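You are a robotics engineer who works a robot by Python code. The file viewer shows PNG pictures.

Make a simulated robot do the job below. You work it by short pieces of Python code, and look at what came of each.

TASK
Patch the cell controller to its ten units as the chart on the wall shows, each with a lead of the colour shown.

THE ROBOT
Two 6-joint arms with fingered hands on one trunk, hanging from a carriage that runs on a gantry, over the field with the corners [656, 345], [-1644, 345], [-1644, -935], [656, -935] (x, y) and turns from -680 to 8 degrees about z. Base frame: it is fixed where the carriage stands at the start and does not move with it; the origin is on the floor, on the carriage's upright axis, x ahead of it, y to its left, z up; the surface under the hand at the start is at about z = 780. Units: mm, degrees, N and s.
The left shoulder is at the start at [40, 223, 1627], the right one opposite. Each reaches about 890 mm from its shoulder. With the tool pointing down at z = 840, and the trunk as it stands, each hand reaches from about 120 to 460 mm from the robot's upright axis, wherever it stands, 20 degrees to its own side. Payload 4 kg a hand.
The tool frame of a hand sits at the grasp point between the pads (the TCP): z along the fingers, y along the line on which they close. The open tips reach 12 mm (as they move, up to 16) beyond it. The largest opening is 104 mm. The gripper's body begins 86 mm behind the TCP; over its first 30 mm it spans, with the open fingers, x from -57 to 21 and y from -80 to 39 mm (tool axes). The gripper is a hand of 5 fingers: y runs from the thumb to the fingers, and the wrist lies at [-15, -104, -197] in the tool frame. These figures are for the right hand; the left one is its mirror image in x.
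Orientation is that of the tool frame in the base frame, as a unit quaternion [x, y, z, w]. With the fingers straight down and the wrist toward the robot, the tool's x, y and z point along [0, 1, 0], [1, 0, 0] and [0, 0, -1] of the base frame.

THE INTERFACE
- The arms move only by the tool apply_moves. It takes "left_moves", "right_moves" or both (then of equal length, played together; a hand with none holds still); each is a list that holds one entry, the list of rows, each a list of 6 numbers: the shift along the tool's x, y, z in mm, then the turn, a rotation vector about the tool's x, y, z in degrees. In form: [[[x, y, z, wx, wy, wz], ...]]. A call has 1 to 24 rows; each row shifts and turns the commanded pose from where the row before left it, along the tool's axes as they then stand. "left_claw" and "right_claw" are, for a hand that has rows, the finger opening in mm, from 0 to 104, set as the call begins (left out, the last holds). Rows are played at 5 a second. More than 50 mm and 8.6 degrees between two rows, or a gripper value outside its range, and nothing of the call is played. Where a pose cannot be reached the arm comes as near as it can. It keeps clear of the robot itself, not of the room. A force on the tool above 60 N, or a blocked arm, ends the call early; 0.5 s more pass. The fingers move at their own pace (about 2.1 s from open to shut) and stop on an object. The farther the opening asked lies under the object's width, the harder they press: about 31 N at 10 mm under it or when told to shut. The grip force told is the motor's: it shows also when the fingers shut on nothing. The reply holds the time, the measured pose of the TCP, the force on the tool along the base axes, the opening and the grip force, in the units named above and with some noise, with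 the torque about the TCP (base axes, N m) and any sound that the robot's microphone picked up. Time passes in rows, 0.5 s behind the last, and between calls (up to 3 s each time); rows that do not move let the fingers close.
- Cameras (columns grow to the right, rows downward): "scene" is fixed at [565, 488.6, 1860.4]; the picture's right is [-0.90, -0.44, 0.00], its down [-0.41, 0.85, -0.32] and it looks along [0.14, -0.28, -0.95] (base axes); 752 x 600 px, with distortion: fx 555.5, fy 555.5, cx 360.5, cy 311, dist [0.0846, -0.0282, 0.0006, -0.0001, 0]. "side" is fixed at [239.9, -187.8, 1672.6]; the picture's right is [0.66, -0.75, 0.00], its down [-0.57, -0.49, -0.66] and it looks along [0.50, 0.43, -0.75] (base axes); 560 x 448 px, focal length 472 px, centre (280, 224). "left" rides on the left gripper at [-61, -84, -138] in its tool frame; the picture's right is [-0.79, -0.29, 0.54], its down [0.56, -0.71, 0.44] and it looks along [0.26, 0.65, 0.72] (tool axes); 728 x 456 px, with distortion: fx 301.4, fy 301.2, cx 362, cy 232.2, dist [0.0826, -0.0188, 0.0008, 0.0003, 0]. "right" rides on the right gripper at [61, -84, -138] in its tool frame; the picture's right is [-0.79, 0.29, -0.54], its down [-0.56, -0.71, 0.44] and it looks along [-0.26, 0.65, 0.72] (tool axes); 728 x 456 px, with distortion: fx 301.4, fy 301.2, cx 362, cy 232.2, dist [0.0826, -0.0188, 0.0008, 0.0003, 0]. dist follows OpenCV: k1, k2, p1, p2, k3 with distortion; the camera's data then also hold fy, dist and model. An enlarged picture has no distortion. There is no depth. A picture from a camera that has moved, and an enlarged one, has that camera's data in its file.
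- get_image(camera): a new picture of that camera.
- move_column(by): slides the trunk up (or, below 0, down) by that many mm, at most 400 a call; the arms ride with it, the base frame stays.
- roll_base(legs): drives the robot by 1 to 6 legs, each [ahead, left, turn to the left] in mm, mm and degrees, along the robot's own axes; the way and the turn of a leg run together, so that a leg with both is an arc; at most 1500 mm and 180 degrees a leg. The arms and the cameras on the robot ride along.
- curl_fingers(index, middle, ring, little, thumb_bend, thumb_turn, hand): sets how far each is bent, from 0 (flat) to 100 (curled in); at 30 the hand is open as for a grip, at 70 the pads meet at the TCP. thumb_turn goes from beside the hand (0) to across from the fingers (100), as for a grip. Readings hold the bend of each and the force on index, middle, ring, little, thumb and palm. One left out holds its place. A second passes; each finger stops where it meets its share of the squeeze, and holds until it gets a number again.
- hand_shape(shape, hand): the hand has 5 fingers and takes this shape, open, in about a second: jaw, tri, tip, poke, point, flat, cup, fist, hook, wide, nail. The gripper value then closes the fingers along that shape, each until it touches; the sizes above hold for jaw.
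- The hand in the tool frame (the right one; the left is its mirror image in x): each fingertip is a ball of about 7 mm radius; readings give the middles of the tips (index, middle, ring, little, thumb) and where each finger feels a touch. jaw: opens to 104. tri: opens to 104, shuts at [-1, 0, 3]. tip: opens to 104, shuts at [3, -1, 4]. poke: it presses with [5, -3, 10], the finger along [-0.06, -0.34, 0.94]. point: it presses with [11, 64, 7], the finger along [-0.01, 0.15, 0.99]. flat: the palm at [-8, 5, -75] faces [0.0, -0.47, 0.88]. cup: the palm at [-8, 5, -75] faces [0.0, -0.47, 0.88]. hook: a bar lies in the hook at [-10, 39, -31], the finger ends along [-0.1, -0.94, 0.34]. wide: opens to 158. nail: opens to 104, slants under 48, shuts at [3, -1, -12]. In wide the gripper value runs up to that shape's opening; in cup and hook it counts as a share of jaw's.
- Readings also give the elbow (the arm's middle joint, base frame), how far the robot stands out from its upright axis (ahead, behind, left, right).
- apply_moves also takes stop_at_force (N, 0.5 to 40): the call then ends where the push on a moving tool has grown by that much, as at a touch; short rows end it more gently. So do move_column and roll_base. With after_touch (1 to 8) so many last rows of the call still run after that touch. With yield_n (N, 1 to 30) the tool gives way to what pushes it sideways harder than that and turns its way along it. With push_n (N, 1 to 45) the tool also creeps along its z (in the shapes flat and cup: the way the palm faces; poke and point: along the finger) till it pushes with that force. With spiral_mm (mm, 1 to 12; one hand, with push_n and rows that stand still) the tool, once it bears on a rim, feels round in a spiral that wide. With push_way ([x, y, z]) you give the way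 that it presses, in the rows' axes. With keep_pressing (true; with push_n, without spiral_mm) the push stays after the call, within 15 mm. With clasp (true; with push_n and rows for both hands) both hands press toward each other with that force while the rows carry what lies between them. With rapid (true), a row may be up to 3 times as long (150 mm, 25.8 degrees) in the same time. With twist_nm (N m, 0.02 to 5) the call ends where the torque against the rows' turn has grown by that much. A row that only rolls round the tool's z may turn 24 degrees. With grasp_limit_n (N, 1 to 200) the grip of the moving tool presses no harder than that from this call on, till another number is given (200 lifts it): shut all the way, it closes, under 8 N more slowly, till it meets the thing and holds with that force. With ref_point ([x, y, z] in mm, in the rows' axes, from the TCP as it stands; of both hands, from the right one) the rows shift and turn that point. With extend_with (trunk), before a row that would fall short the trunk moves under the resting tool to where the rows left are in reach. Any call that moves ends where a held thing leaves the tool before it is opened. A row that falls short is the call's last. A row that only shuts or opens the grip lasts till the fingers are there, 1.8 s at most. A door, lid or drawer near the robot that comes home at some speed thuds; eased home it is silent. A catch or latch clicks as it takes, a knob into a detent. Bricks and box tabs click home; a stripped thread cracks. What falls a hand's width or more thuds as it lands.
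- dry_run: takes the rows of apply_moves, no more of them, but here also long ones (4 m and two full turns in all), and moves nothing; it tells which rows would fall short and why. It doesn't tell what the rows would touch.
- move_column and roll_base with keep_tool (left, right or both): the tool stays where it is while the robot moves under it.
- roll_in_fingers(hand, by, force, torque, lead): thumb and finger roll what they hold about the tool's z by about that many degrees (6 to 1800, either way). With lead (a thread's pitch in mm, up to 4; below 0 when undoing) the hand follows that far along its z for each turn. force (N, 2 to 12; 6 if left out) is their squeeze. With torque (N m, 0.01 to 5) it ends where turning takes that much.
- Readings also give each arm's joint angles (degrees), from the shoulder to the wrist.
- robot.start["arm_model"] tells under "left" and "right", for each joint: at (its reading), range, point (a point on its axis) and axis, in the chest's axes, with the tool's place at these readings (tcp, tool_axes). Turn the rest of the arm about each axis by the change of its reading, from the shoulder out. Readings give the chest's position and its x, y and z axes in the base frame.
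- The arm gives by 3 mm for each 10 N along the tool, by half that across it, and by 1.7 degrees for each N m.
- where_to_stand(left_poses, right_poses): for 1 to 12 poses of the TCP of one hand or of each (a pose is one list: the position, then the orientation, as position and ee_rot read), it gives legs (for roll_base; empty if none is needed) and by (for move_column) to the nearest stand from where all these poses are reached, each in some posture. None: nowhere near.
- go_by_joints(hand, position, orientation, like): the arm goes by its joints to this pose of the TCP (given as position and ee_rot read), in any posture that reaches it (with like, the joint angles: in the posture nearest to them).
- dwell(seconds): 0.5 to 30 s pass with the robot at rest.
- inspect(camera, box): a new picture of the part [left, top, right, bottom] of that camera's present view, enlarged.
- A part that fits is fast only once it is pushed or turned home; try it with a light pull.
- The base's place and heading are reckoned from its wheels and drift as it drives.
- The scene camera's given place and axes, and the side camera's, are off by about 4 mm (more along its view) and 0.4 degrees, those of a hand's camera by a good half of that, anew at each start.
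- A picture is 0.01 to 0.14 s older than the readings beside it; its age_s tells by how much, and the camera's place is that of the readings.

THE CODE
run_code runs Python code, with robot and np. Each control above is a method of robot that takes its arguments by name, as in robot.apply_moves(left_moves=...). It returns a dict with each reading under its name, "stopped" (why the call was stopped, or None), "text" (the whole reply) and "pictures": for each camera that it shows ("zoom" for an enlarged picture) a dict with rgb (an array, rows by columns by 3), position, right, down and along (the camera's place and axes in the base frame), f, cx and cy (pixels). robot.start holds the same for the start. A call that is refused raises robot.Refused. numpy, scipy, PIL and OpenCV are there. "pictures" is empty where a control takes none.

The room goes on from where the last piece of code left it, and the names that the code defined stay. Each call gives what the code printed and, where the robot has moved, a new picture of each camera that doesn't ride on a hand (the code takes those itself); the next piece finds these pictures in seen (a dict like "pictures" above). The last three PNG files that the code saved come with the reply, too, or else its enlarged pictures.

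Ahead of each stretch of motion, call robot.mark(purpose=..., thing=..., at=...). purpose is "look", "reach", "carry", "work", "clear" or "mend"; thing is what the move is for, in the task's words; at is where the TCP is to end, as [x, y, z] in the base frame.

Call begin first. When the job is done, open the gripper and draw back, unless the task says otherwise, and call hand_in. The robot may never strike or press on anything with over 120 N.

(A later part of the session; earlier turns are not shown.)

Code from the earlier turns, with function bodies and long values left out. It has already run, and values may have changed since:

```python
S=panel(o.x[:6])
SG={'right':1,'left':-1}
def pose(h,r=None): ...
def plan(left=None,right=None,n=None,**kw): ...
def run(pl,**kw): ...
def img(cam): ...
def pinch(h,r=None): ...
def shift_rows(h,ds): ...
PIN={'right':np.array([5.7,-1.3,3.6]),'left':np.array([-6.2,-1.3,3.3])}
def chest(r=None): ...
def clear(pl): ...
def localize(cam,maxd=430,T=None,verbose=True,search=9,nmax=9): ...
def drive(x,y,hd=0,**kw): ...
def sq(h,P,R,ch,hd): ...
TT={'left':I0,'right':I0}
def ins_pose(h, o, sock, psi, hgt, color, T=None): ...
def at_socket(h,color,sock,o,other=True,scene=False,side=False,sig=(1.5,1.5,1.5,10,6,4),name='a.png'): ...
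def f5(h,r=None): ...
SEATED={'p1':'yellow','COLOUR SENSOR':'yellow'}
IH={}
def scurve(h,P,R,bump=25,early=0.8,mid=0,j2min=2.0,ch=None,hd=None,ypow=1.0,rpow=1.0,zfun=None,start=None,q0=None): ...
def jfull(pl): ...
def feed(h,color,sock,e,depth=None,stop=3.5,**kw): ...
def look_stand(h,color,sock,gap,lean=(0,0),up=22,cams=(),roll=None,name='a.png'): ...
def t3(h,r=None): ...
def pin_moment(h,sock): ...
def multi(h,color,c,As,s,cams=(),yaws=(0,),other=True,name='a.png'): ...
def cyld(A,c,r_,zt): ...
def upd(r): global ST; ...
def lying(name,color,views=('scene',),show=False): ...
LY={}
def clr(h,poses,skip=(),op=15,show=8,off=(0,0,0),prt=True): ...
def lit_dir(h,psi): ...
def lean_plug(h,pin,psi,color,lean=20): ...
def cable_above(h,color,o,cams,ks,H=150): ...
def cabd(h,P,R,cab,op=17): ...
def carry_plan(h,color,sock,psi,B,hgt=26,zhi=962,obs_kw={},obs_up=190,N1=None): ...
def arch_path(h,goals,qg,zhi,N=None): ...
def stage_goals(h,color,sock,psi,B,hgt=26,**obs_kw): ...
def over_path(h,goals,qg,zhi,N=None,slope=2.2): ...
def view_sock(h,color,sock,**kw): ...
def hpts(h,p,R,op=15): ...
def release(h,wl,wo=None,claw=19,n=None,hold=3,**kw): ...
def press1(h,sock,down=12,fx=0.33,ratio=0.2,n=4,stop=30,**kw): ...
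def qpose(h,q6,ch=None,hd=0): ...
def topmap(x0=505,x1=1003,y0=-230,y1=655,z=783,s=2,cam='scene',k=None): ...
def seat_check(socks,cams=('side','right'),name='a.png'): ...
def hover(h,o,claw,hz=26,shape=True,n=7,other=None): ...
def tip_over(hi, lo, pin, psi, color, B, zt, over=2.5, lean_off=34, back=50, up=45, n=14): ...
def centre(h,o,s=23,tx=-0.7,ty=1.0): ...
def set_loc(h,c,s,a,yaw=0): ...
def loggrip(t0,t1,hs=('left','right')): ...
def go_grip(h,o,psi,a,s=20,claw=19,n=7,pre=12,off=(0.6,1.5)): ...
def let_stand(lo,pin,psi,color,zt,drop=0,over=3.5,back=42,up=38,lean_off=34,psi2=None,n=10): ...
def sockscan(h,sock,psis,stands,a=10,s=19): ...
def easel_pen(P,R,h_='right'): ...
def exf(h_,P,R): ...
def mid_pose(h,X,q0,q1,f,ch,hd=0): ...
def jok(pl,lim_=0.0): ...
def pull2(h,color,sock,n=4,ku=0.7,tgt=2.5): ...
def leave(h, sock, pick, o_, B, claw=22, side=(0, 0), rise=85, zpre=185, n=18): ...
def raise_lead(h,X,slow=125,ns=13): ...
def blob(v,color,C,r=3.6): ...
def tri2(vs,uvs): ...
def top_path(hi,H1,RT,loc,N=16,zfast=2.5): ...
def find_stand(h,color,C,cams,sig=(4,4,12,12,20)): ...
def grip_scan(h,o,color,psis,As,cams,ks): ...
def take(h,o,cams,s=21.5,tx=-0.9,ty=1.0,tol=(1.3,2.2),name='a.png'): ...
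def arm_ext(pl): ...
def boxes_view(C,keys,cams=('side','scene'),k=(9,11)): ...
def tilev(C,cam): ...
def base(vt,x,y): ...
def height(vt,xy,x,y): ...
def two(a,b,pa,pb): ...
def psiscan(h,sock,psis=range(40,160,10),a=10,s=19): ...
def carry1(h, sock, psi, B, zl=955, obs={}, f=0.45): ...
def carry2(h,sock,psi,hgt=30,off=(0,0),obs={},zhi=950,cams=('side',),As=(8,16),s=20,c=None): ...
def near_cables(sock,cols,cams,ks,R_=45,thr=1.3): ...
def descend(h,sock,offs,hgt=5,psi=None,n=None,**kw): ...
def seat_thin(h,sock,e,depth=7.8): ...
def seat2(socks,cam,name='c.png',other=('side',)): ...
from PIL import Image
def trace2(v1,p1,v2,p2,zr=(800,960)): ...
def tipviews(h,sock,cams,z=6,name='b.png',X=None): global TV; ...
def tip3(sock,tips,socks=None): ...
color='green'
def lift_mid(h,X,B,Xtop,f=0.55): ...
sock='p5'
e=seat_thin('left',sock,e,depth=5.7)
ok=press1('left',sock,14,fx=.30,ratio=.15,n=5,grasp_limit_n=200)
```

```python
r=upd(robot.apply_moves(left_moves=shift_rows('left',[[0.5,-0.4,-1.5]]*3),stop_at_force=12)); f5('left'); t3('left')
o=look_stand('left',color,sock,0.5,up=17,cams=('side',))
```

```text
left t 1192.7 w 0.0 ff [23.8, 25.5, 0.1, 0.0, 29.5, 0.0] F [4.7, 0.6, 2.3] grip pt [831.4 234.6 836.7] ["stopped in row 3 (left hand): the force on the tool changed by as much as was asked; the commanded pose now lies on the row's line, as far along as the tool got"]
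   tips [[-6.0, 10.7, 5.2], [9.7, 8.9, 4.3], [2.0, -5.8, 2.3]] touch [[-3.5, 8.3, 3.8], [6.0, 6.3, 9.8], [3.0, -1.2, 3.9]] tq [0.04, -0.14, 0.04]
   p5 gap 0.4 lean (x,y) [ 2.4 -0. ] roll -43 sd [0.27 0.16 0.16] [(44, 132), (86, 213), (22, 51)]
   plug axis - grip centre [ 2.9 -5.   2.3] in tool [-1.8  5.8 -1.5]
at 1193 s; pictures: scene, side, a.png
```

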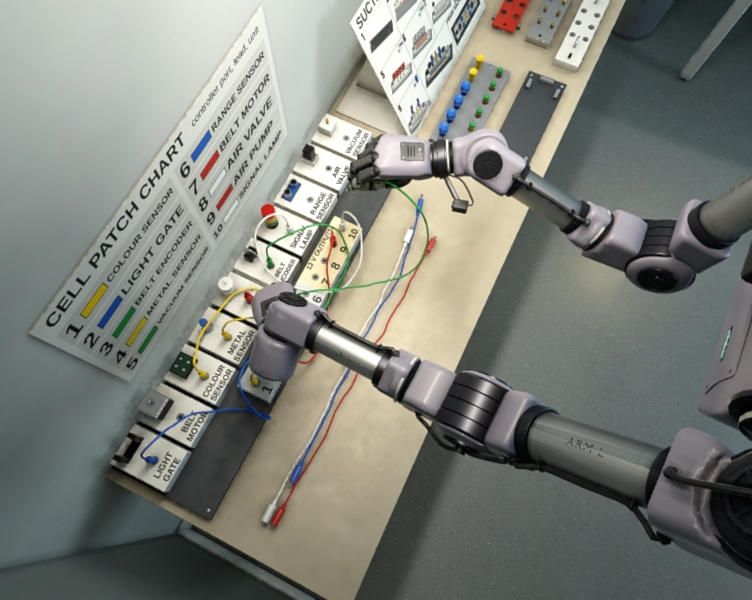

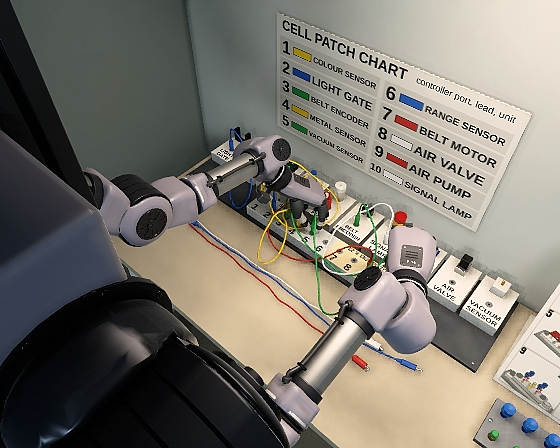

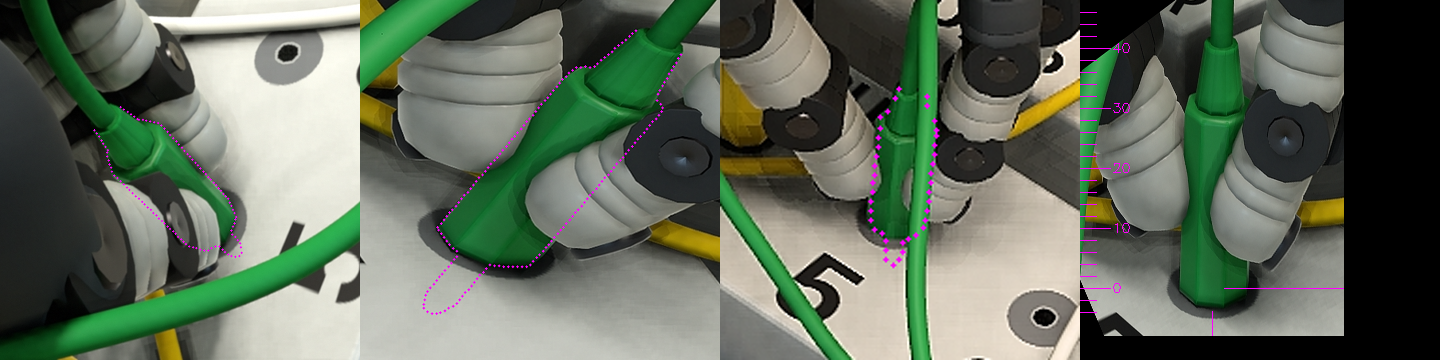

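```python
f=pull2('left',color,sock,tgt=1.8,n=3); o=look_stand('left',color,sock,0.5,up=17,cams=('side',))
SEATED['p5']='green'; HOLD={'right'}
sock2='VACUUM SENSOR'
for psi_ in (42,48,54): 
    P_,R_=ins_pose('right',IH['right'],sock2,psi_,0,color); p_=P_-R_@PIN['right']
    clr('right',[(p_+[0,0,dz],R_) for dz in (-16,0,30,70,110)],op=11,show=25,skip=('units',))
    print(psi_,[(B_,sq('right',P_-[0,0,14],R_,np.array([B_[0],B_[1],1392.]),0),sq('right',P_+[0,0,70],R_,np.array([B_[0],B_[1],1392.]),0)) for B_ in ((290,110),(300,130))])
```

```text
left t 1193.4 w 0.0 ff [22.9, 23.6, 0.0, 0.0, 30.5, 0.0] F [1.1, 1.1, -0.6] grip pt [831.6 234.4 836.8] []
   p5 gap 0.7 lean (x,y) [ 3.  -0.1] roll -39 sd [0.27 0.18 0.2 ] [(31, 130), (90, 214), (19, 50)]
   plug axis - grip centre [ 0.7 -4.4  1.7] in tool [-2.8  3.8 -0.9]
   right clear: dVAC/iDIP 10 @0, eas9/lMCP 12 @1, eas8/lMCP 12 @0, eas10/lMCP 13 @2, eas11/lMCP 14 @2, eas7/lMCP 15 @0, cVAC/iDIP 18 @0, eas12/lMCP 19 @2, eas13/lMCP 24 @3
42 [((290, 110), '[ 23  -5  53 -40 -45  73] e0 j8', '[ 22  -6  72 -33 -59  61] e0 j6'), ((300, 130), '[ 21  -3  57 -36 -45  71] e0 j9', '[ 21  -4  75 -30 -60  59] e0 j8')]
   right clear: eas9/lMCP 9 @1, eas11/lMCP 9 @2, eas8/lMCP 10 @0, dVAC/iDIP 10 @0, eas10/lMCP 10 @2, eas12/lMCP 13 @2, eas7/lMCP 14 @0, eas13/lMCP 17 @3, cVAC/iDIP 17 @0, eas14/lMCP 24 @3
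48 [((290, 110), '[ 22  -4  56 -33 -42  64] e0 j9', '[ 21  -5  74 -27 -58  53] e0 j7'), ((300, 130), '[ 20  -2  59 -30 -43  61] e0 j10', '[ 20  -2  77 -24 -58  52] e0 j9')]
   right clear: eas11/lMCP 6 @2, eas9/lMCP 6 @1, eas10/lMCP 7 @2, eas12/lMCP 8 @2, dVAC/iDIP 9 @0, eas8/lMCP 10 @0, eas13/lMCP 11 @3, cVAC/iDIP 16 @0, eas7/lMCP 17 @0, eas14/lMCP 17 @3
54 [((290, 110), '[ 22  -3  58 -26 -41  54] e0 j10', '[ 21  -3  76 -21 -57  45] e0 j9'), ((300, 130), '[ 20  -1  61 -23 -41  52] e0 j11', '[ 19  -1  79 -18 -57  44] e0 j11')]
at 1193 s; pictures: scene, side, a.png
```

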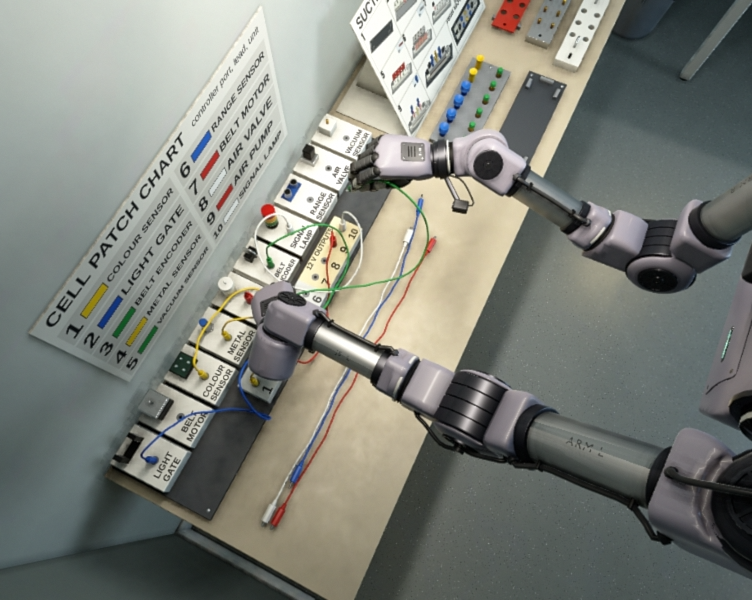

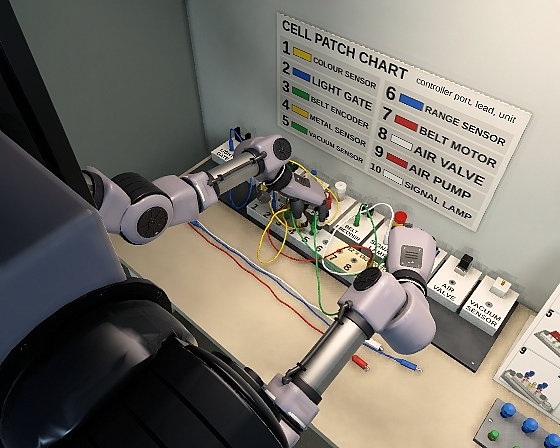

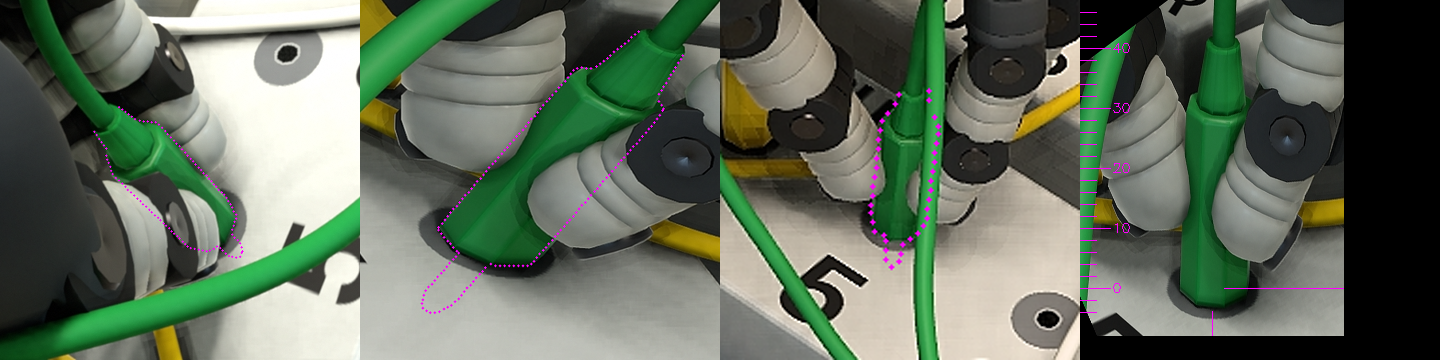

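```python
B=(295,115); psi=42; sock=sock2
G,QG,chB=stage_goals('right',color,sock,psi,B,hgt=30,zmin=985,xmax=790)
ch,hd=chest(); dB=chB-ch
gR=(G['right'][0]-dB+[-30,40,55],G['right'][1]); gL=(G['left'][0]-dB,G['left'][1]); print(gR[0].round(0),gL[0].round(0))
P=pinch('left'); R=pose('left')[1]
w=[(P+[0,-1,14],R),(P+[1,-1,50],R),(P+[2,-2,110],R)]; w+=scurve('left',*gL,bump=25,start=w[-1])[2:]
pl=release('left',w,scurve('right',*gR,bump=15),n=17); jfull(pl); clear(pl); clr('left',pl['left'],op=17,show=20,skip=('p5',)); clr('right',pl['right'],op=11,show=40)
plB={k:[(p+dB,R_) for p,R_ in pl[k][-1:]] for k in pl}; clear(plB); clr('left',plB['left'],op=17,show=50); clr('right',plB['right'],op=11,show=60)
for k in pl: print(k,[(p+R_@PIN[k]).round(0).astype(int).tolist() for p,R_ in pl[k]][::2])
```

```text
right VACUUM SENSOR [ 926. -163.  886.] [ 21  -5  65 -35 -53  65] e0 j7 seated [ 22  -4  54 -39 -44  73] e0 j8
observer left [  9.  -8.  92.  85. -70. -77.] pinch [ 791.   60. 1019.] cam [ 686.  198. 1021.] wrist [ 757.  229. 1034.] uv [468. 403.] dist 471 pin dir [ 0.72 -0.51 -0.48] cost 3.9
[ 820. -109.  941.] [ 716.   74. 1019.]
  left 20 rows; end q [  9.  -8.  92.  85. -70. -78.] j2 margin 2.8 err 0.0 min|q6| 61 max joint step 7 row max 28 mm 4.9 deg
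  right 20 rows; end q [ 17. -12.  82. -38. -63.  58.] j2 margin -0.3 err 0.0 min|q6| 36 max joint step 7 row max 15 mm 4.2 deg
  left lowest 830 lowest over panel 830 max x 897 y 60..394
  right lowest 934 lowest over panel 934 max x 844 y -197..28
  hands apart 81; pinch distance max 312
   left clear: ctrl/ttip 8 @0, p4/rDIP 9 @0
   right clear: >40
  left lowest 986 lowest over panel 1012 max x 845 y 46..322
  right lowest 934 lowest over panel 934 max x 920 y -195..-15
  hands apart 81; pinch distance max 228
   left clear: >50
   right clear: >60
left [[825, 229, 838], [825, 229, 838], [826, 228, 877], [827, 228, 931], [816, 212, 968], [796, 185, 990], [777, 159, 1005], [758, 133, 1013], [739, 107, 1017], [720, 81, 1019]]
right [[801, 11, 976], [804, -13, 978], [806, -41, 979], [808, -64, 977], [810, -83, 974], [812, -97, 970], [814, -107, 964], [816, -116, 958], [818, -122, 950], [820, -121, 943]]
at 1193 s; pictures: none, as the robot has not moved
```

```python
gR=(G['right'][0]-dB+[-30,18,55],G['right'][1])
pl=release('left',w,scurve('right',*gR,bump=15),n=17); jfull(pl); clear(pl); clr('right',[(pl['right'][-1][0]+dB,pl['right'][-1][1])],op=11,show=60)
robot.mark(purpose='carry',thing='green plug to VACUUM SENSOR',at=[float(v) for v in G['right'][0]])
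if jok(pl):
    r=run(pl,left_claw=22); f5('left'); f5('right')
    if not r['stopped'] and np.linalg.norm(r['left_force'])<2.5 and np.linalg.norm(r['right_force'])<2.5:
        r=drive(*B); f5('left'); f5('right')
for h_ in SG: TT[h_]=localize(h_,T=TT[h_]) or TT[h_]
O,A=IH['right']['loc']; c=O-A[:,0]*(O[2]-3.5)/A[2,0]
o=multi('right',color,c,(9,16),20,cams=(),yaws=(-5,5)); o['T']=TT['right']; print('tip - socket',o['tip']-S[sock])
Image.fromarray(img('left')['rgb']).save('b.png'); Image.fromarray(img('right')['rgb']).save('c.png')
```

```text
left 20 rows; end q [  9.  -8.  92.  85. -70. -78.] j2 margin 2.8 err 0.0 min|q6| 61 max joint step 7 row max 28 mm 4.9 deg
  right 20 rows; end q [ 17.  -9.  83. -34. -63.  57.] j2 margin 2.0 err 0.0 min|q6| 36 max joint step 7 row max 14 mm 4.2 deg
  left lowest 830 lowest over panel 830 max x 897 y 60..394
  right lowest 934 lowest over panel 934 max x 844 y -203..27
  hands apart 101; pinch distance max 311
   right clear: eas12/mPIP 48 @0, eas13/mPIP 48 @0, eas11/lPIP 48 @0, eas10/lPIP 49 @0, eas14/mPIP 52 @0, eas9/lPIP 55 @0
  left t 1197.9 w 23.1 ff [0.0, 0.1, 0.1, 0.0, 0.0, 0.0] F [-0.4, -0.3, -0.2] grip pt [ 725.3   75.2 1019.9] []
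  right t 1197.9 w 5.0 ff [3.4, 3.4, 0.1, 0.1, 5.3, 0.0] F [0.5, -0.6, -0.6] grip pt [ 814.  -135.6  939.7] []
  left t 1199.2 w 23.1 ff [0.0, 0.0, 0.1, 0.0, 0.1, 0.0] F [0.5, 0.1, -0.9] grip pt [ 802.8   59.6 1020.1] []
  right t 1199.2 w 5.0 ff [3.5, 3.5, 0.1, 0.1, 5.3, 0.1] F [0.0, -1.0, 0.1] grip pt [ 890.2 -150.8  940.4] []
right 8 marks, residual med 0.04 max 0.08 panel-odom at pinch [-0.05 -1.36 -1.62] rot [ 0.16  0.08 -0.01]
left 4 marks, residual med 0.03 max 0.05 panel-odom at pinch [ 0.48  0.16 -0.11] rot [ 0.04  0.18 -0.03]
right x [-1.28 -0.32 -1.03  8.43  7.47 -6.54  0.38 -0.1   0.46] sd [0.89 0.48 0.14 2.31 0.32 0.53 0.44 0.68 0.65] [(40, 120), (47, 148)] 
   tip [ 895.07 -151.15  906.81] dir [ 0.07  0.04 -1.  ] tilt 4.8 in tool: O [-3.52 -0.09 22.23] d [-0.15 -0.06  0.99]
   a=9 yaw -4 tips behind front [20.2 19.2 18.9] tips off axis [ 6.6 -9.4 -0.7]
tip - socket [-27.51  17.7   84.62]
at 1199 s; pictures: scene, side, a.png, b.png, c.png
```

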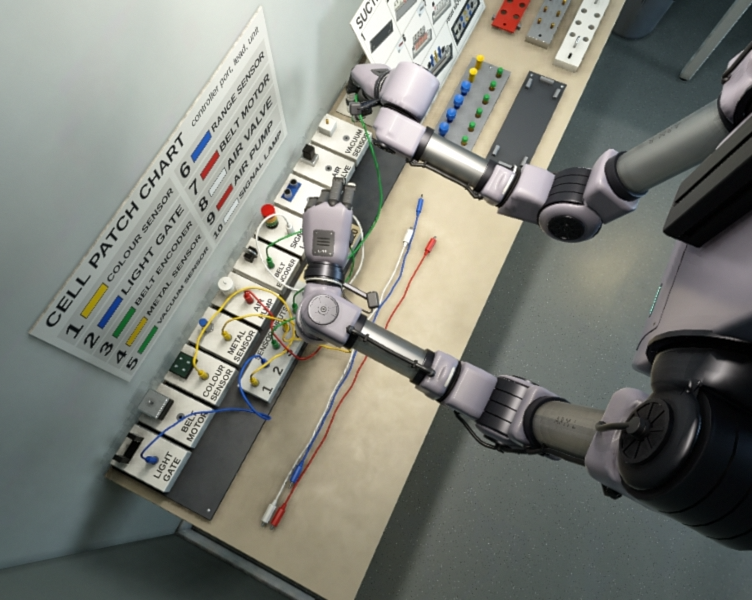

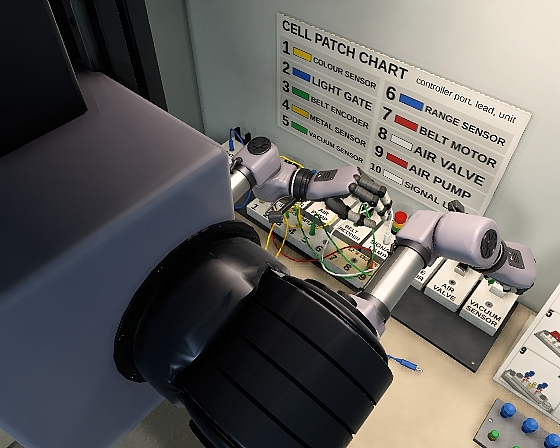

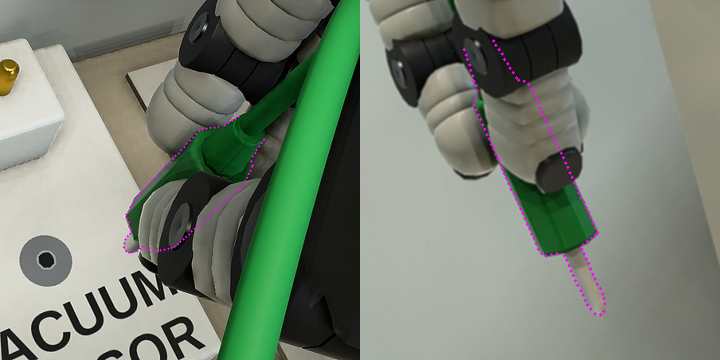

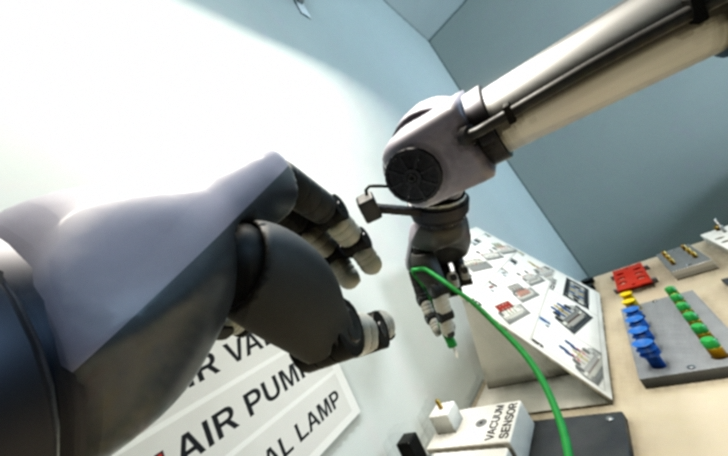

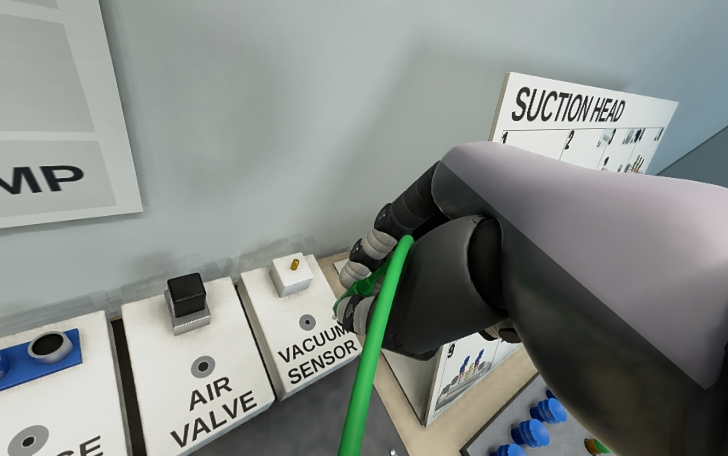

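```python
o=at_socket('right',color,sock,o,scene=True,sig=(1.5,1.5,1.5,8,5,4)); o['T']=TT['right']; IH['right']=o
P_,R_=ins_pose('right',o,sock,42,7,color)
pl=plan(right=[(P_+[-14,12,42],R_),(P_+[-3,3,12],R_),(P_,R_)],n=9); jfull(pl); clr('right',pl['right'],op=11,show=16)
robot.mark(purpose='carry',thing='green plug to VACUUM SENSOR',at=[float(v) for v in P_])
if jok(pl):
    r=run(pl); f5('right'); print('tracking',(pinch('right')-P_).round(1))
    IH['right']=at_socket('right',color,sock,o,side=True,scene=True,sig=(1,1,1,5,3,2))
    tipviews('right',sock,['right','left','side','scene'],z=4,X=IH['right']['tip']+[0,0,2])
```

```text
right 8 marks, residual med 0.02 max 0.06 panel-odom at pinch [-0.18 -1.39 -1.7 ] rot [ 0.16  0.02 -0.03]
left 4 marks, residual med 0.01 max 0.02 panel-odom at pinch [ 0.54  0.22 -0.03] rot [ 0.03  0.22 -0.02]
right x [-0.56 -0.44 -0.21  6.3  -0.07  0.16  0.05 -0.08  0.21] sd [0.62 0.47 0.13 1.48 0.24 0.5  0.32 0.46 0.53] [(45, 121), (53, 146), (9, 56)] 
   tip [ 894.55 -150.8   907.06] dir [ 0.07  0.04 -1.  ] tilt 4.8 in tool: O [-3.19 -0.41 21.69] d [-0.15 -0.06  0.99]
   pinch 19.0 behind the front; axis - pinch (base) [-1.41 -2.39 -0.18]
   tip - socket [-28.02  18.05  84.87]
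  right 9 rows; end q [ 24.  -6.  58. -38. -53.  67.] j2 margin 2.3 err 0.0 min|q6| 53 max joint step 3 row max 11 mm 1.3 deg
   right clear: >16
  right t 1201.5 w 5.0 ff [3.7, 3.4, 0.1, 0.0, 5.3, 0.0] F [0.1, -0.4, 0.4] grip pt [ 919.8 -168.5  862.1] []
tracking [-0.9 -0.5 -1. ]
right 4 marks, residual med 0.05 max 0.10 panel-odom at pinch [-1.11 -1.02 -1.07] rot [ 0.17 -0.01 -0.  ]
left 4 marks, residual med 0.05 max 0.08 panel-odom at pinch [-0.43  1.23  1.08] rot [0.02 0.21 0.12]
right x [-0.35  0.52 -0.66 -8.26  0.03  0.18  0.11  0.29  0.11] sd [0.5  0.38 0.07 1.86 0.18 0.46 0.26 0.34 0.47] [(52, 120), (34, 149), (8, 53), (16, 56)] 
   tip [ 921.71 -169.12  829.37] dir [ 0. -0. -1.] tilt 0.1 in tool: O [-2.64  0.33 21.46] d [-0.15 -0.06  0.99]
   pinch 18.6 behind the front; axis - pinch (base) [-0.6  -2.53  0.01]
   tip - socket [-0.87 -0.26  7.18]
at 1201 s; pictures: scene, side, a.png, b.png
```

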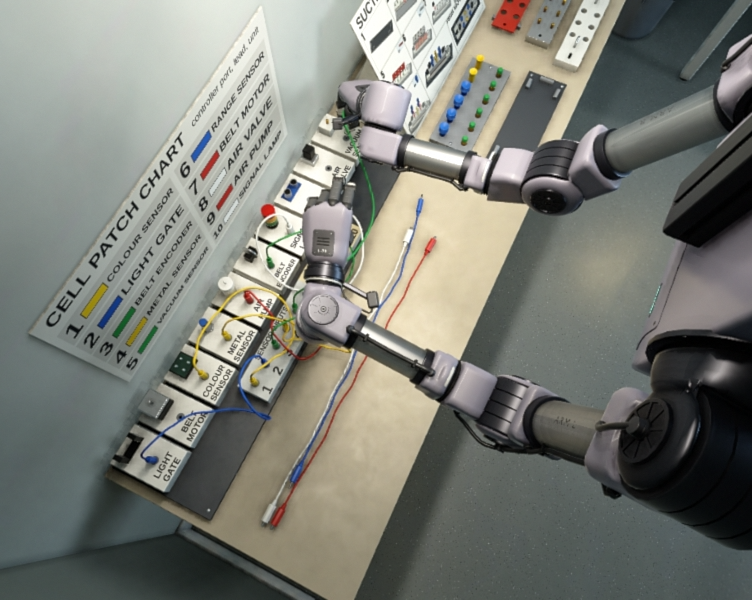

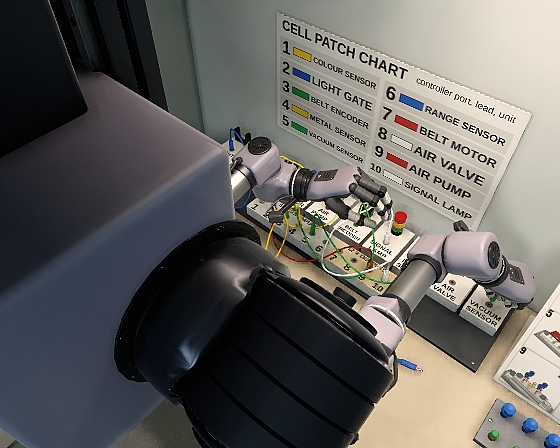

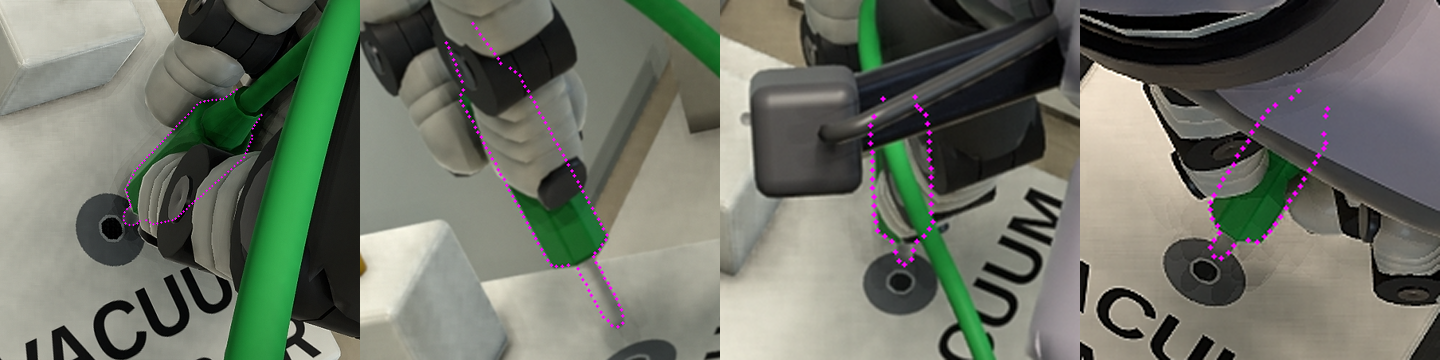

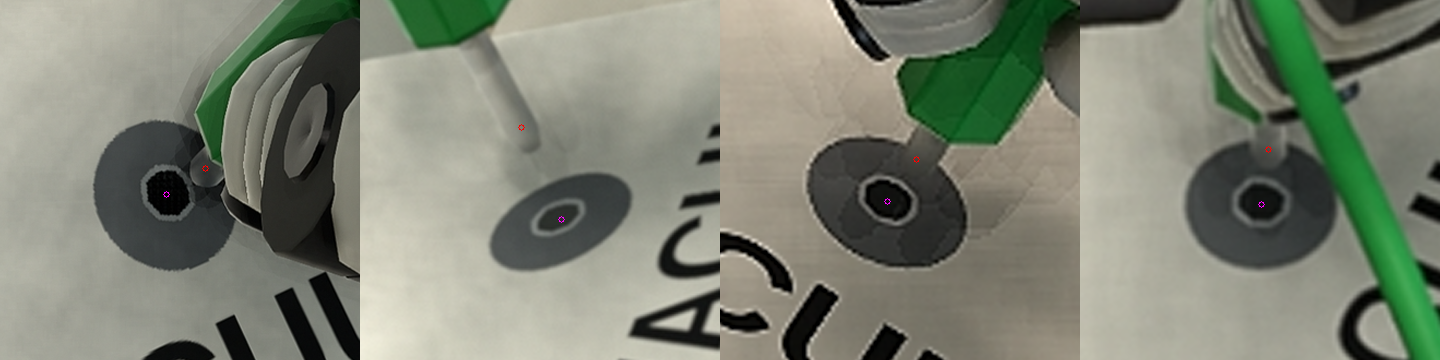

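```python
e=IH['right']['tip']-S[sock]
e=feed('right',color,sock,e,depth=7.5,stop=3,side=True); t3('right')
if e[2]<-3 and np.hypot(*e[:2])<1.8: e=seat_thin('right',sock,e,depth=6.3)
```

```text
right t 1203.4 w 5.0 ff 3.9 6.2 F [0.2, -0.5, 1.7] tips [[5.9, 9.1, 3.8], [-1.3, -9.3, 2.8]]  I off(up-side,axial) [2.9 0.5] T off(up-side,axial) [-0.3 -0.7] pinch [ 926.9 -162.6  851.8] stopped in row 6 (right hand): the force on the tool changed by as much as was asked; the commanded pose now lies on the row's line, as far along as the tool got 
   moved [  1.9   0.  -11.3]
right 4 marks, residual med 0.04 max 0.08 panel-odom at pinch [-1.65 -0.41 -0.84] rot [ 0.18 -0.03  0.  ]
left 4 marks, residual med 0.03 max 0.03 panel-odom at pinch [-0.77  1.16  1.07] rot [0.08 0.22 0.12]
right x [-0.41  0.32 -0.15  3.69 -1.03 -0.28 -0.05  0.25 -0.33] sd [0.56 0.41 0.12 1.56 0.2  0.49 0.27 0.35 0.51] [(47, 122), (47, 150), (14, 56)] 
   tip [ 922.7  -168.9   818.28] dir [-0.02 -0.01 -1.  ] tilt 1.0 in tool: O [-2.76  0.57 21.03] d [-0.17 -0.06  0.98]
   pinch 18.3 behind the front; axis - pinch (base) [-0.27 -2.69  0.03]
   tip - socket [ 0.12 -0.05 -3.91]
   tips [[5.9, 9.1, 3.8], [-10.0, 6.9, 2.2], [-1.3, -9.3, 2.8]] touch [[3.1, 5.7, 2.8], [-5.8, 3.9, 4.9], [-0.7, -4.5, 2.5]] tq [0.03, -0.01, -0.03]
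  right t 1204.3 w 4.9 ff [4.1, 4.7, 0.0, 0.1, 6.6, 0.1] F [0.2, 0.9, 4.0] grip pt [ 922.3 -168.3  850.6] []
  right t 1205.4 w 2.9 ff [7.3, 7.8, 0.0, 0.0, 12.5, 0.0] F [-1.0, -0.5, 2.3] grip pt [ 920.9 -168.8  849. ] []
   tips [[5.9, 9.1, 3.8], [-10.0, 6.9, 2.2], [0.3, -7.3, 2.6]] touch [[2.6, 6.5, 3.3], [-6.2, 3.8, 7.2], [-1.1, -4.0, 2.6]] tq [0.0, 0.01, -0.01]
(array([ 23.94, -22.32]), array([0.73, 0.78, 0.  ]))
right 4 marks, residual med 0.04 max 0.08 panel-odom at pinch [-0.29 -1.86  0.15] rot [ 0.16 -0.07 -0.12]
left 4 marks, residual med 0.02 max 0.03 panel-odom at pinch [-0.52  1.17  1.4 ] rot [0.09 0.22 0.1 ]
right x [ 0.5  -0.71 -0.13  0.02  0.15 -2.36  0.15  0.36 -0.04] sd [0.62 0.46 0.11 1.57 0.22 0.6  0.29 0.36 0.54] [(46, 128), (46, 150), (12, 56)] 
   tip [ 922.69 -168.88  817.28] dir [-0.03  0.03 -1.  ] tilt 2.3 in tool: O [-2.42 -0.82 21.49] d [-0.16 -0.1   0.98]
   pinch 19.0 behind the front; axis - pinch (base) [-1.74 -1.89  0.02]
   tip - socket [ 0.12 -0.02 -4.9 ]
at 1205 s; pictures: scene, side, a.png
```

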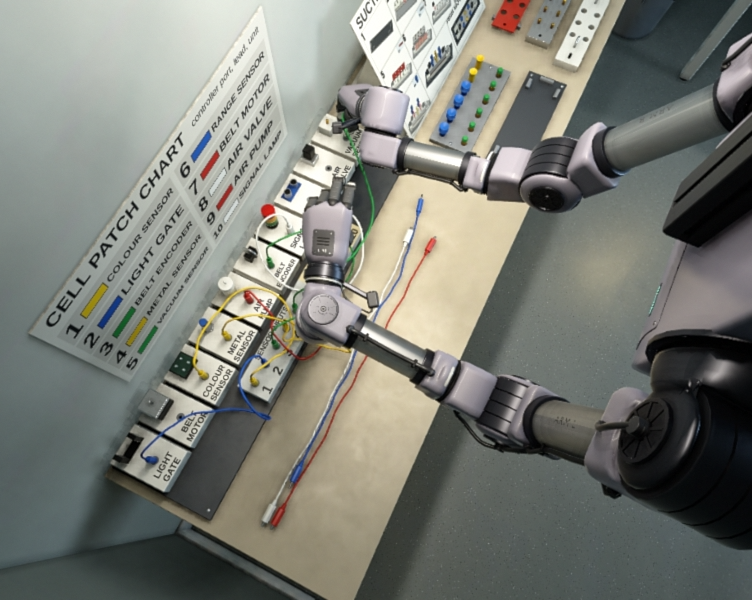

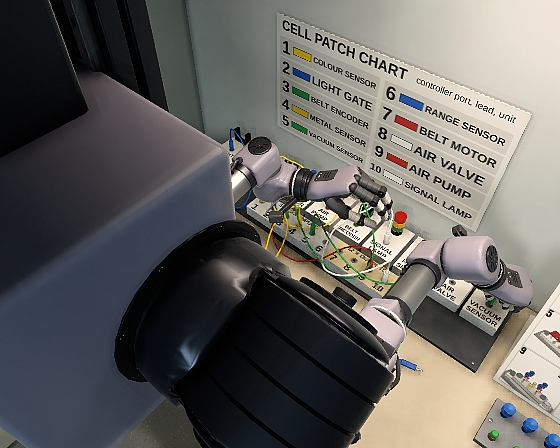

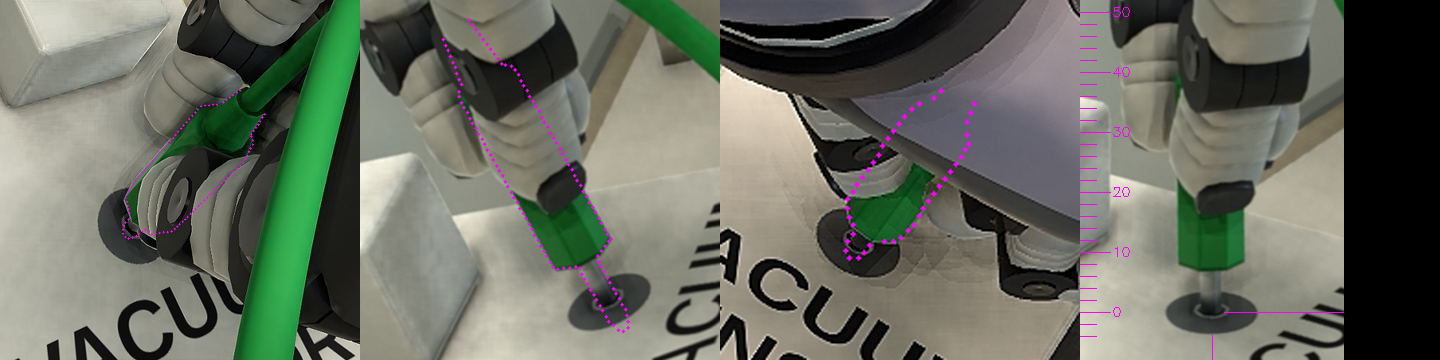

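```python
ok=press1('right',sock,14,fx=.38,ratio=.2,n=5,grasp_limit_n=200); print(ok)
o=look_stand('right',color,sock,3.0,up=19,cams=('side',))
```

```text
right t 1206.7 w 0.9 ff [20.7, 20.3, 0.0, 0.0, 33.2, 0.1] F [1.0, -1.8, 17.3] grip pt [ 918.7 -169.6  846.3] []
   tips [[6.8, 10.1, 4.2], [-10.3, 8.2, 3.5], [-0.7, -6.3, 1.5]] touch [[4.0, 7.3, 4.8], [-6.0, 4.8, 7.5], [-1.4, -3.0, 1.6]] tq [-0.15, -0.06, 0.02]
   side [-0. -1.  0.]
False
   VACUUM SENSOR gap 6.6 lean (x,y) [-0.5 -5.3] roll -14 sd [0.36 0.26 0.59] [(54, 140), (32, 155), (10, 56)]
   plug axis - grip centre [ 4.4 -0.2  2.2] in tool [ 3.4  3.3 -1.5]
at 1207 s; pictures: scene, side, a.png
```

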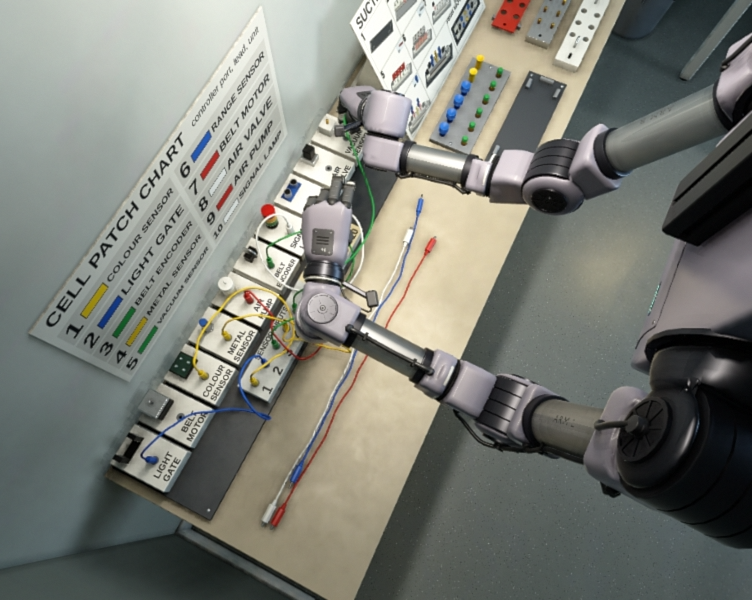

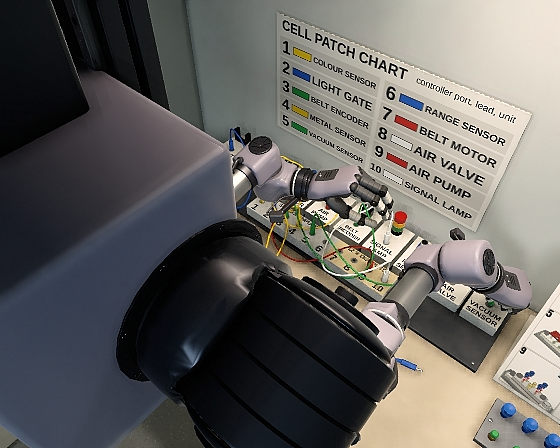

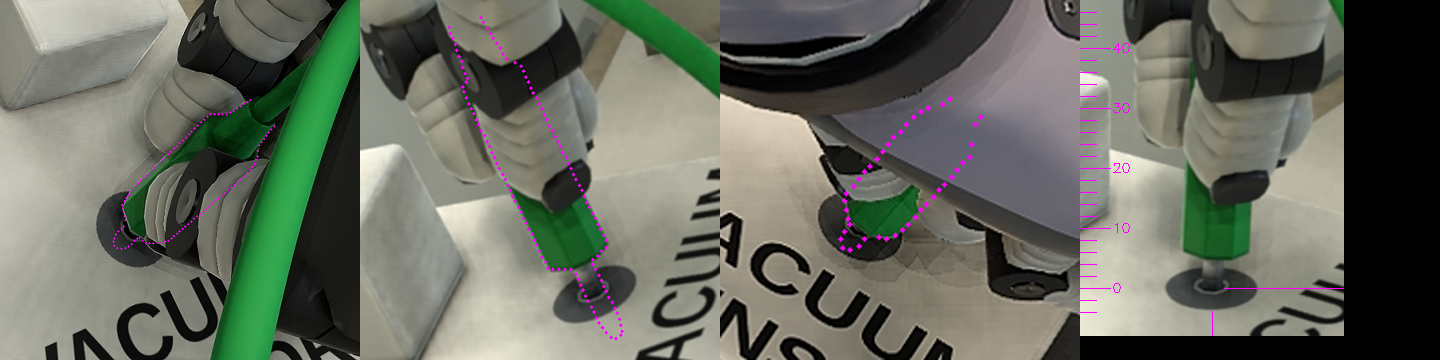

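```python
r=upd(robot.apply_moves(right_moves=shift_rows('right',[[0,1.2,-0.5]]*2+[[-0.3,0.9,-1.2]]*2),stop_at_force=15)); f5('right'); t3('right'); print(pin_moment('right',sock))
o=look_stand('right',color,sock,3.0,up=19,cams=('side',))
```

```text
right t 1207.9 w 0.9 ff [21.4, 23.6, 0.0, 0.0, 28.9, 0.0] F [3.6, -4.7, 11.7] grip pt [ 917.7 -167.3  840.8] ['heard: snap']
   tips [[6.8, 10.1, 4.2], [-10.3, 8.2, 3.5], [-0.7, -6.3, 1.5]] touch [[4.1, 6.4, 4.3], [-5.5, 5.5, 8.8], [-0.5, -2.2, 1.4]] tq [-0.25, -0.12, 0.0]
(array([-86.51,  -8.76]), array([ 0.39, -3.83,  0.  ]))
   VACUUM SENSOR gap 0.7 lean (x,y) [-2.8 -1.1] roll -14 sd [0.36 0.25 0.57] [(46, 127), (35, 150), (9, 50)]
   plug axis - grip centre [ 4.6 -0.9  1.6] in tool [ 3.   3.9 -0.8]
at 1208 s; pictures: scene, side, a.png
```

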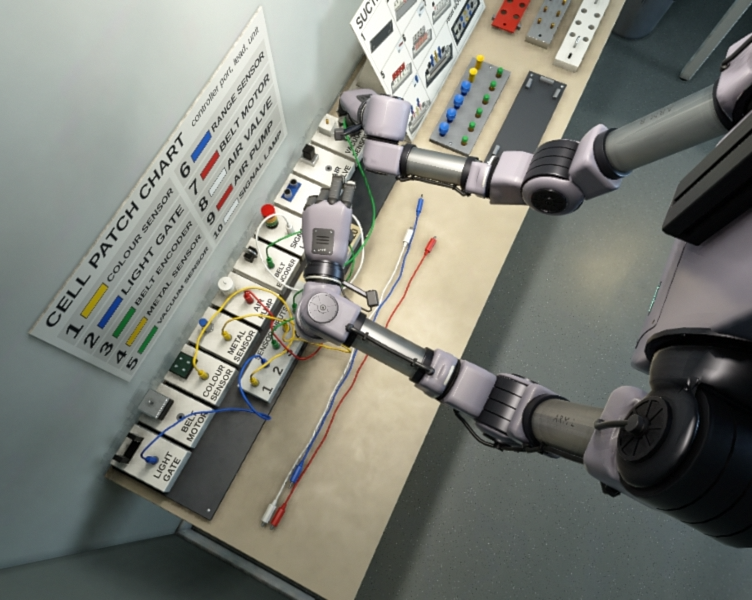

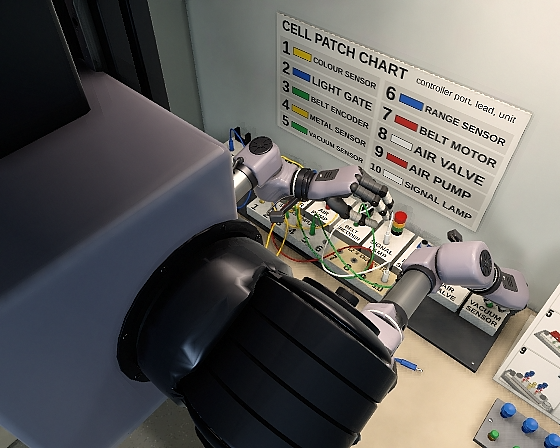

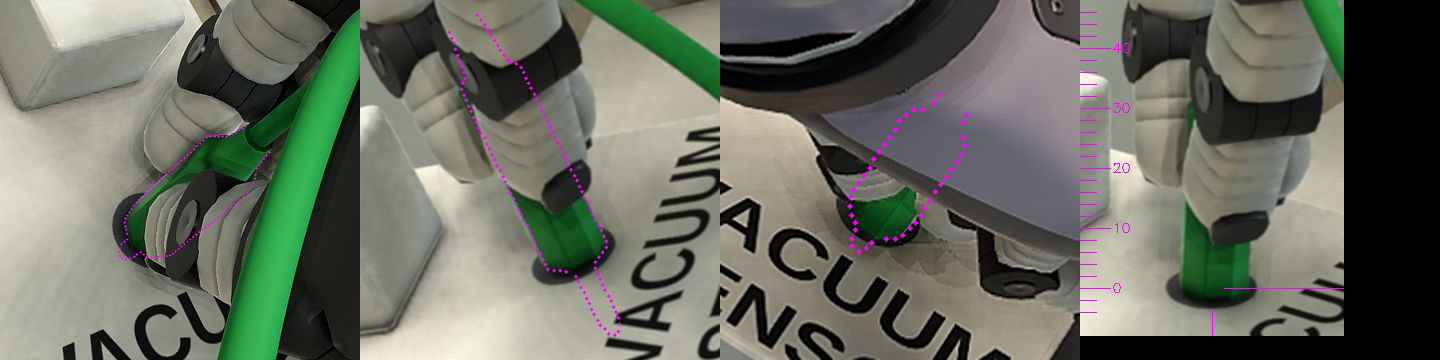

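```python
r=upd(robot.apply_moves(right_moves=shift_rows('right',[[0.6,0,-1.5]]*2))); f5('right')
o=look_stand('right',color,sock,0.5,up=19,cams=('side',))
f=pull2('right',color,sock,tgt=1.5,ku=0.62)
o=look_stand('right',color,sock,0.5,up=19,cams=('side',),name='b.png')
for n,c in (('L5l','red'),('L4l','blue'),('L3l','white')): LY[n]=lying(n,c)
```

```text
right t 1208.5 w 1.0 ff [20.7, 26.8, 0.0, 0.1, 32.9, 0.0] F [-2.4, -4.3, 20.4] grip pt [ 918.8 -167.2  841.2] []
   VACUUM SENSOR gap 0.5 lean (x,y) [-1.4 -1.3] roll -12 sd [0.36 0.25 0.56] [(44, 128), (28, 152), (9, 52)]
   plug axis - grip centre [4.6 0.1 1.5] in tool [ 3.6  3.1 -0.8]
  right t 1209.7 w 0.9 ff [20.8, 19.2, 0.1, 0.0, 27.1, 0.0] F [4.1, -1.3, -2.7] grip pt [ 918.3 -167.4  840.9] []
   VACUUM SENSOR gap -0.1 lean (x,y) [-1.6 -2.1] roll -53 sd [0.35 0.29 0.57] [(42, 127), (29, 153), (10, 52)]
   plug axis - grip centre [ 5.3 -0.4  0.8] in tool [3.7 3.9 0. ]
L5l front [685.5 592.1] yaw 87.5 [(66, 96)]
L4l front [690.3 514. ] yaw 90.3 [(89, 101)]
L3l front [702.5 594.3] yaw 89.4 [(64, 97)]
at 1210 s; pictures: scene, side, a.png, b.png
```

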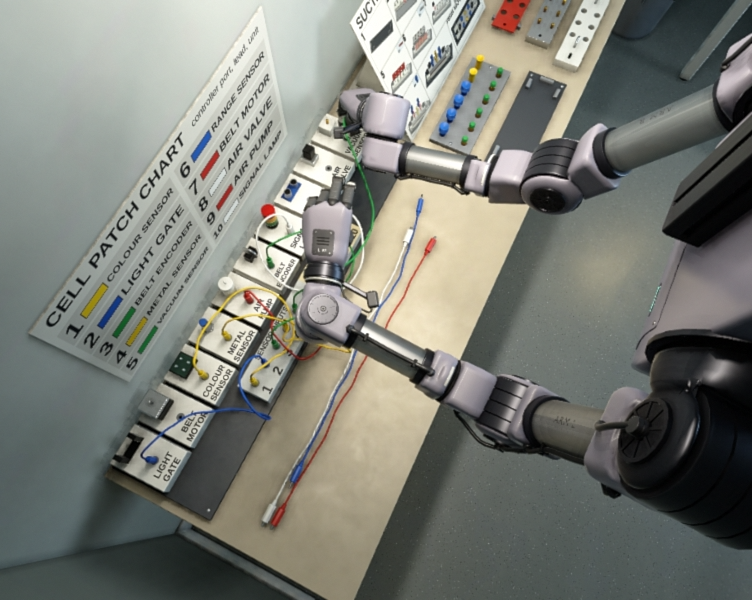

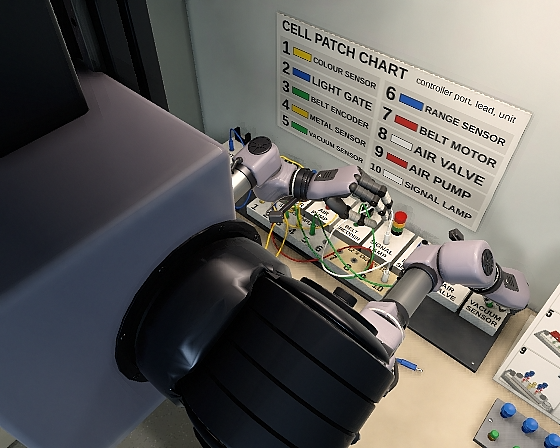

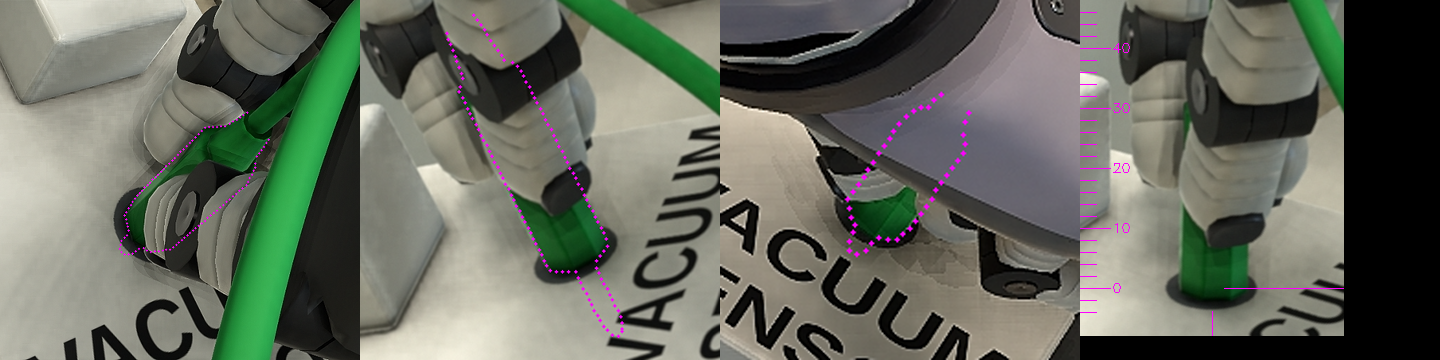

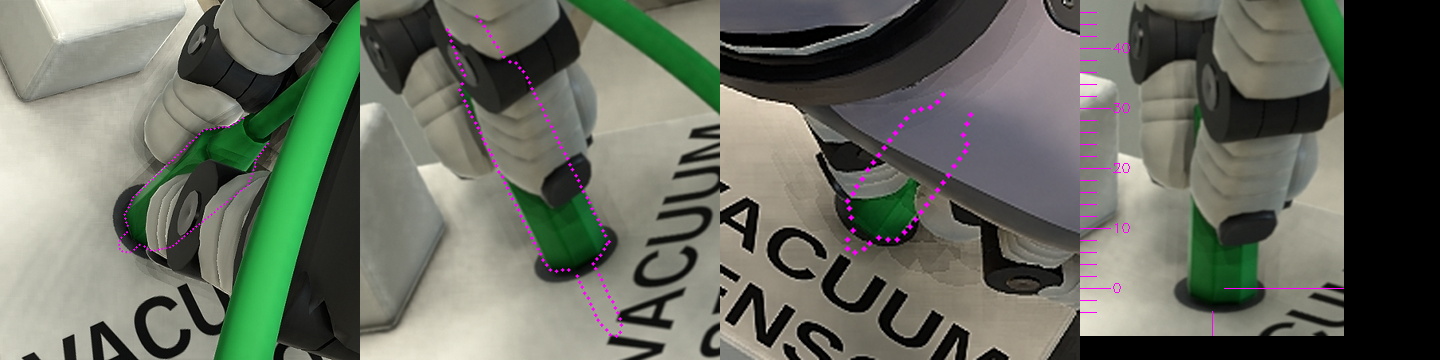

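```python
SEATED[sock]='green'; HOLD=set()
LY['L5r']=lying('L5r','red'); o_=LY['L5r']; B=(151,195)
pl,Pn=leave('right',sock,'right',o_,B,side=(-3,3),rise=90)
ch=chest()[0]; dB=np.array([B[0]-ch[0],B[1]-ch[1],0]); print([(k,(pl[k][-1][0]+dB).round(0)) for k in pl])
```

```text
L5r front [655.7 -48.4] yaw -92.2 [(51, 71)]
pick [658. -30. 772.] [  4  -6  75  -9 -40   6] e0 j6
  right 21 rows; end q [  6.  -9. 108.  -9. -75.  -1.] j2 margin 1.9 err 0.0 min|q6| 49 max joint step 6 row max 21 mm 3.7 deg
  left 21 rows; end q [-17.  11. 129.  36. -76.  -6.] j2 margin 3.4 err 0.0 min|q6| 67 max joint step 5 row max 15 mm 3.4 deg
  right lowest 835 lowest over panel 835 max x 950 y -230..-33
  left lowest 933 lowest over panel 1014 max x 845 y 52..465
  hands apart 120; pinch distance max 453
   right clear: >8
   left clear: >25
   right [[924, -162, 842], [922, -160, 852], [920, -158, 912], [902, -151, 954], [874, -140, 970], [846, -129, 971], [817, -118, 963]]
   left [[791, 65, 1021], [770, 102, 1016], [749, 139, 1007], [728, 175, 995], [707, 212, 981], [686, 249, 966], [665, 285, 949]]
[('right', array([659., -36., 961.])), ('left', array([512., 393., 942.]))]
at 1210 s; pictures: 7590_zoom.png
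```

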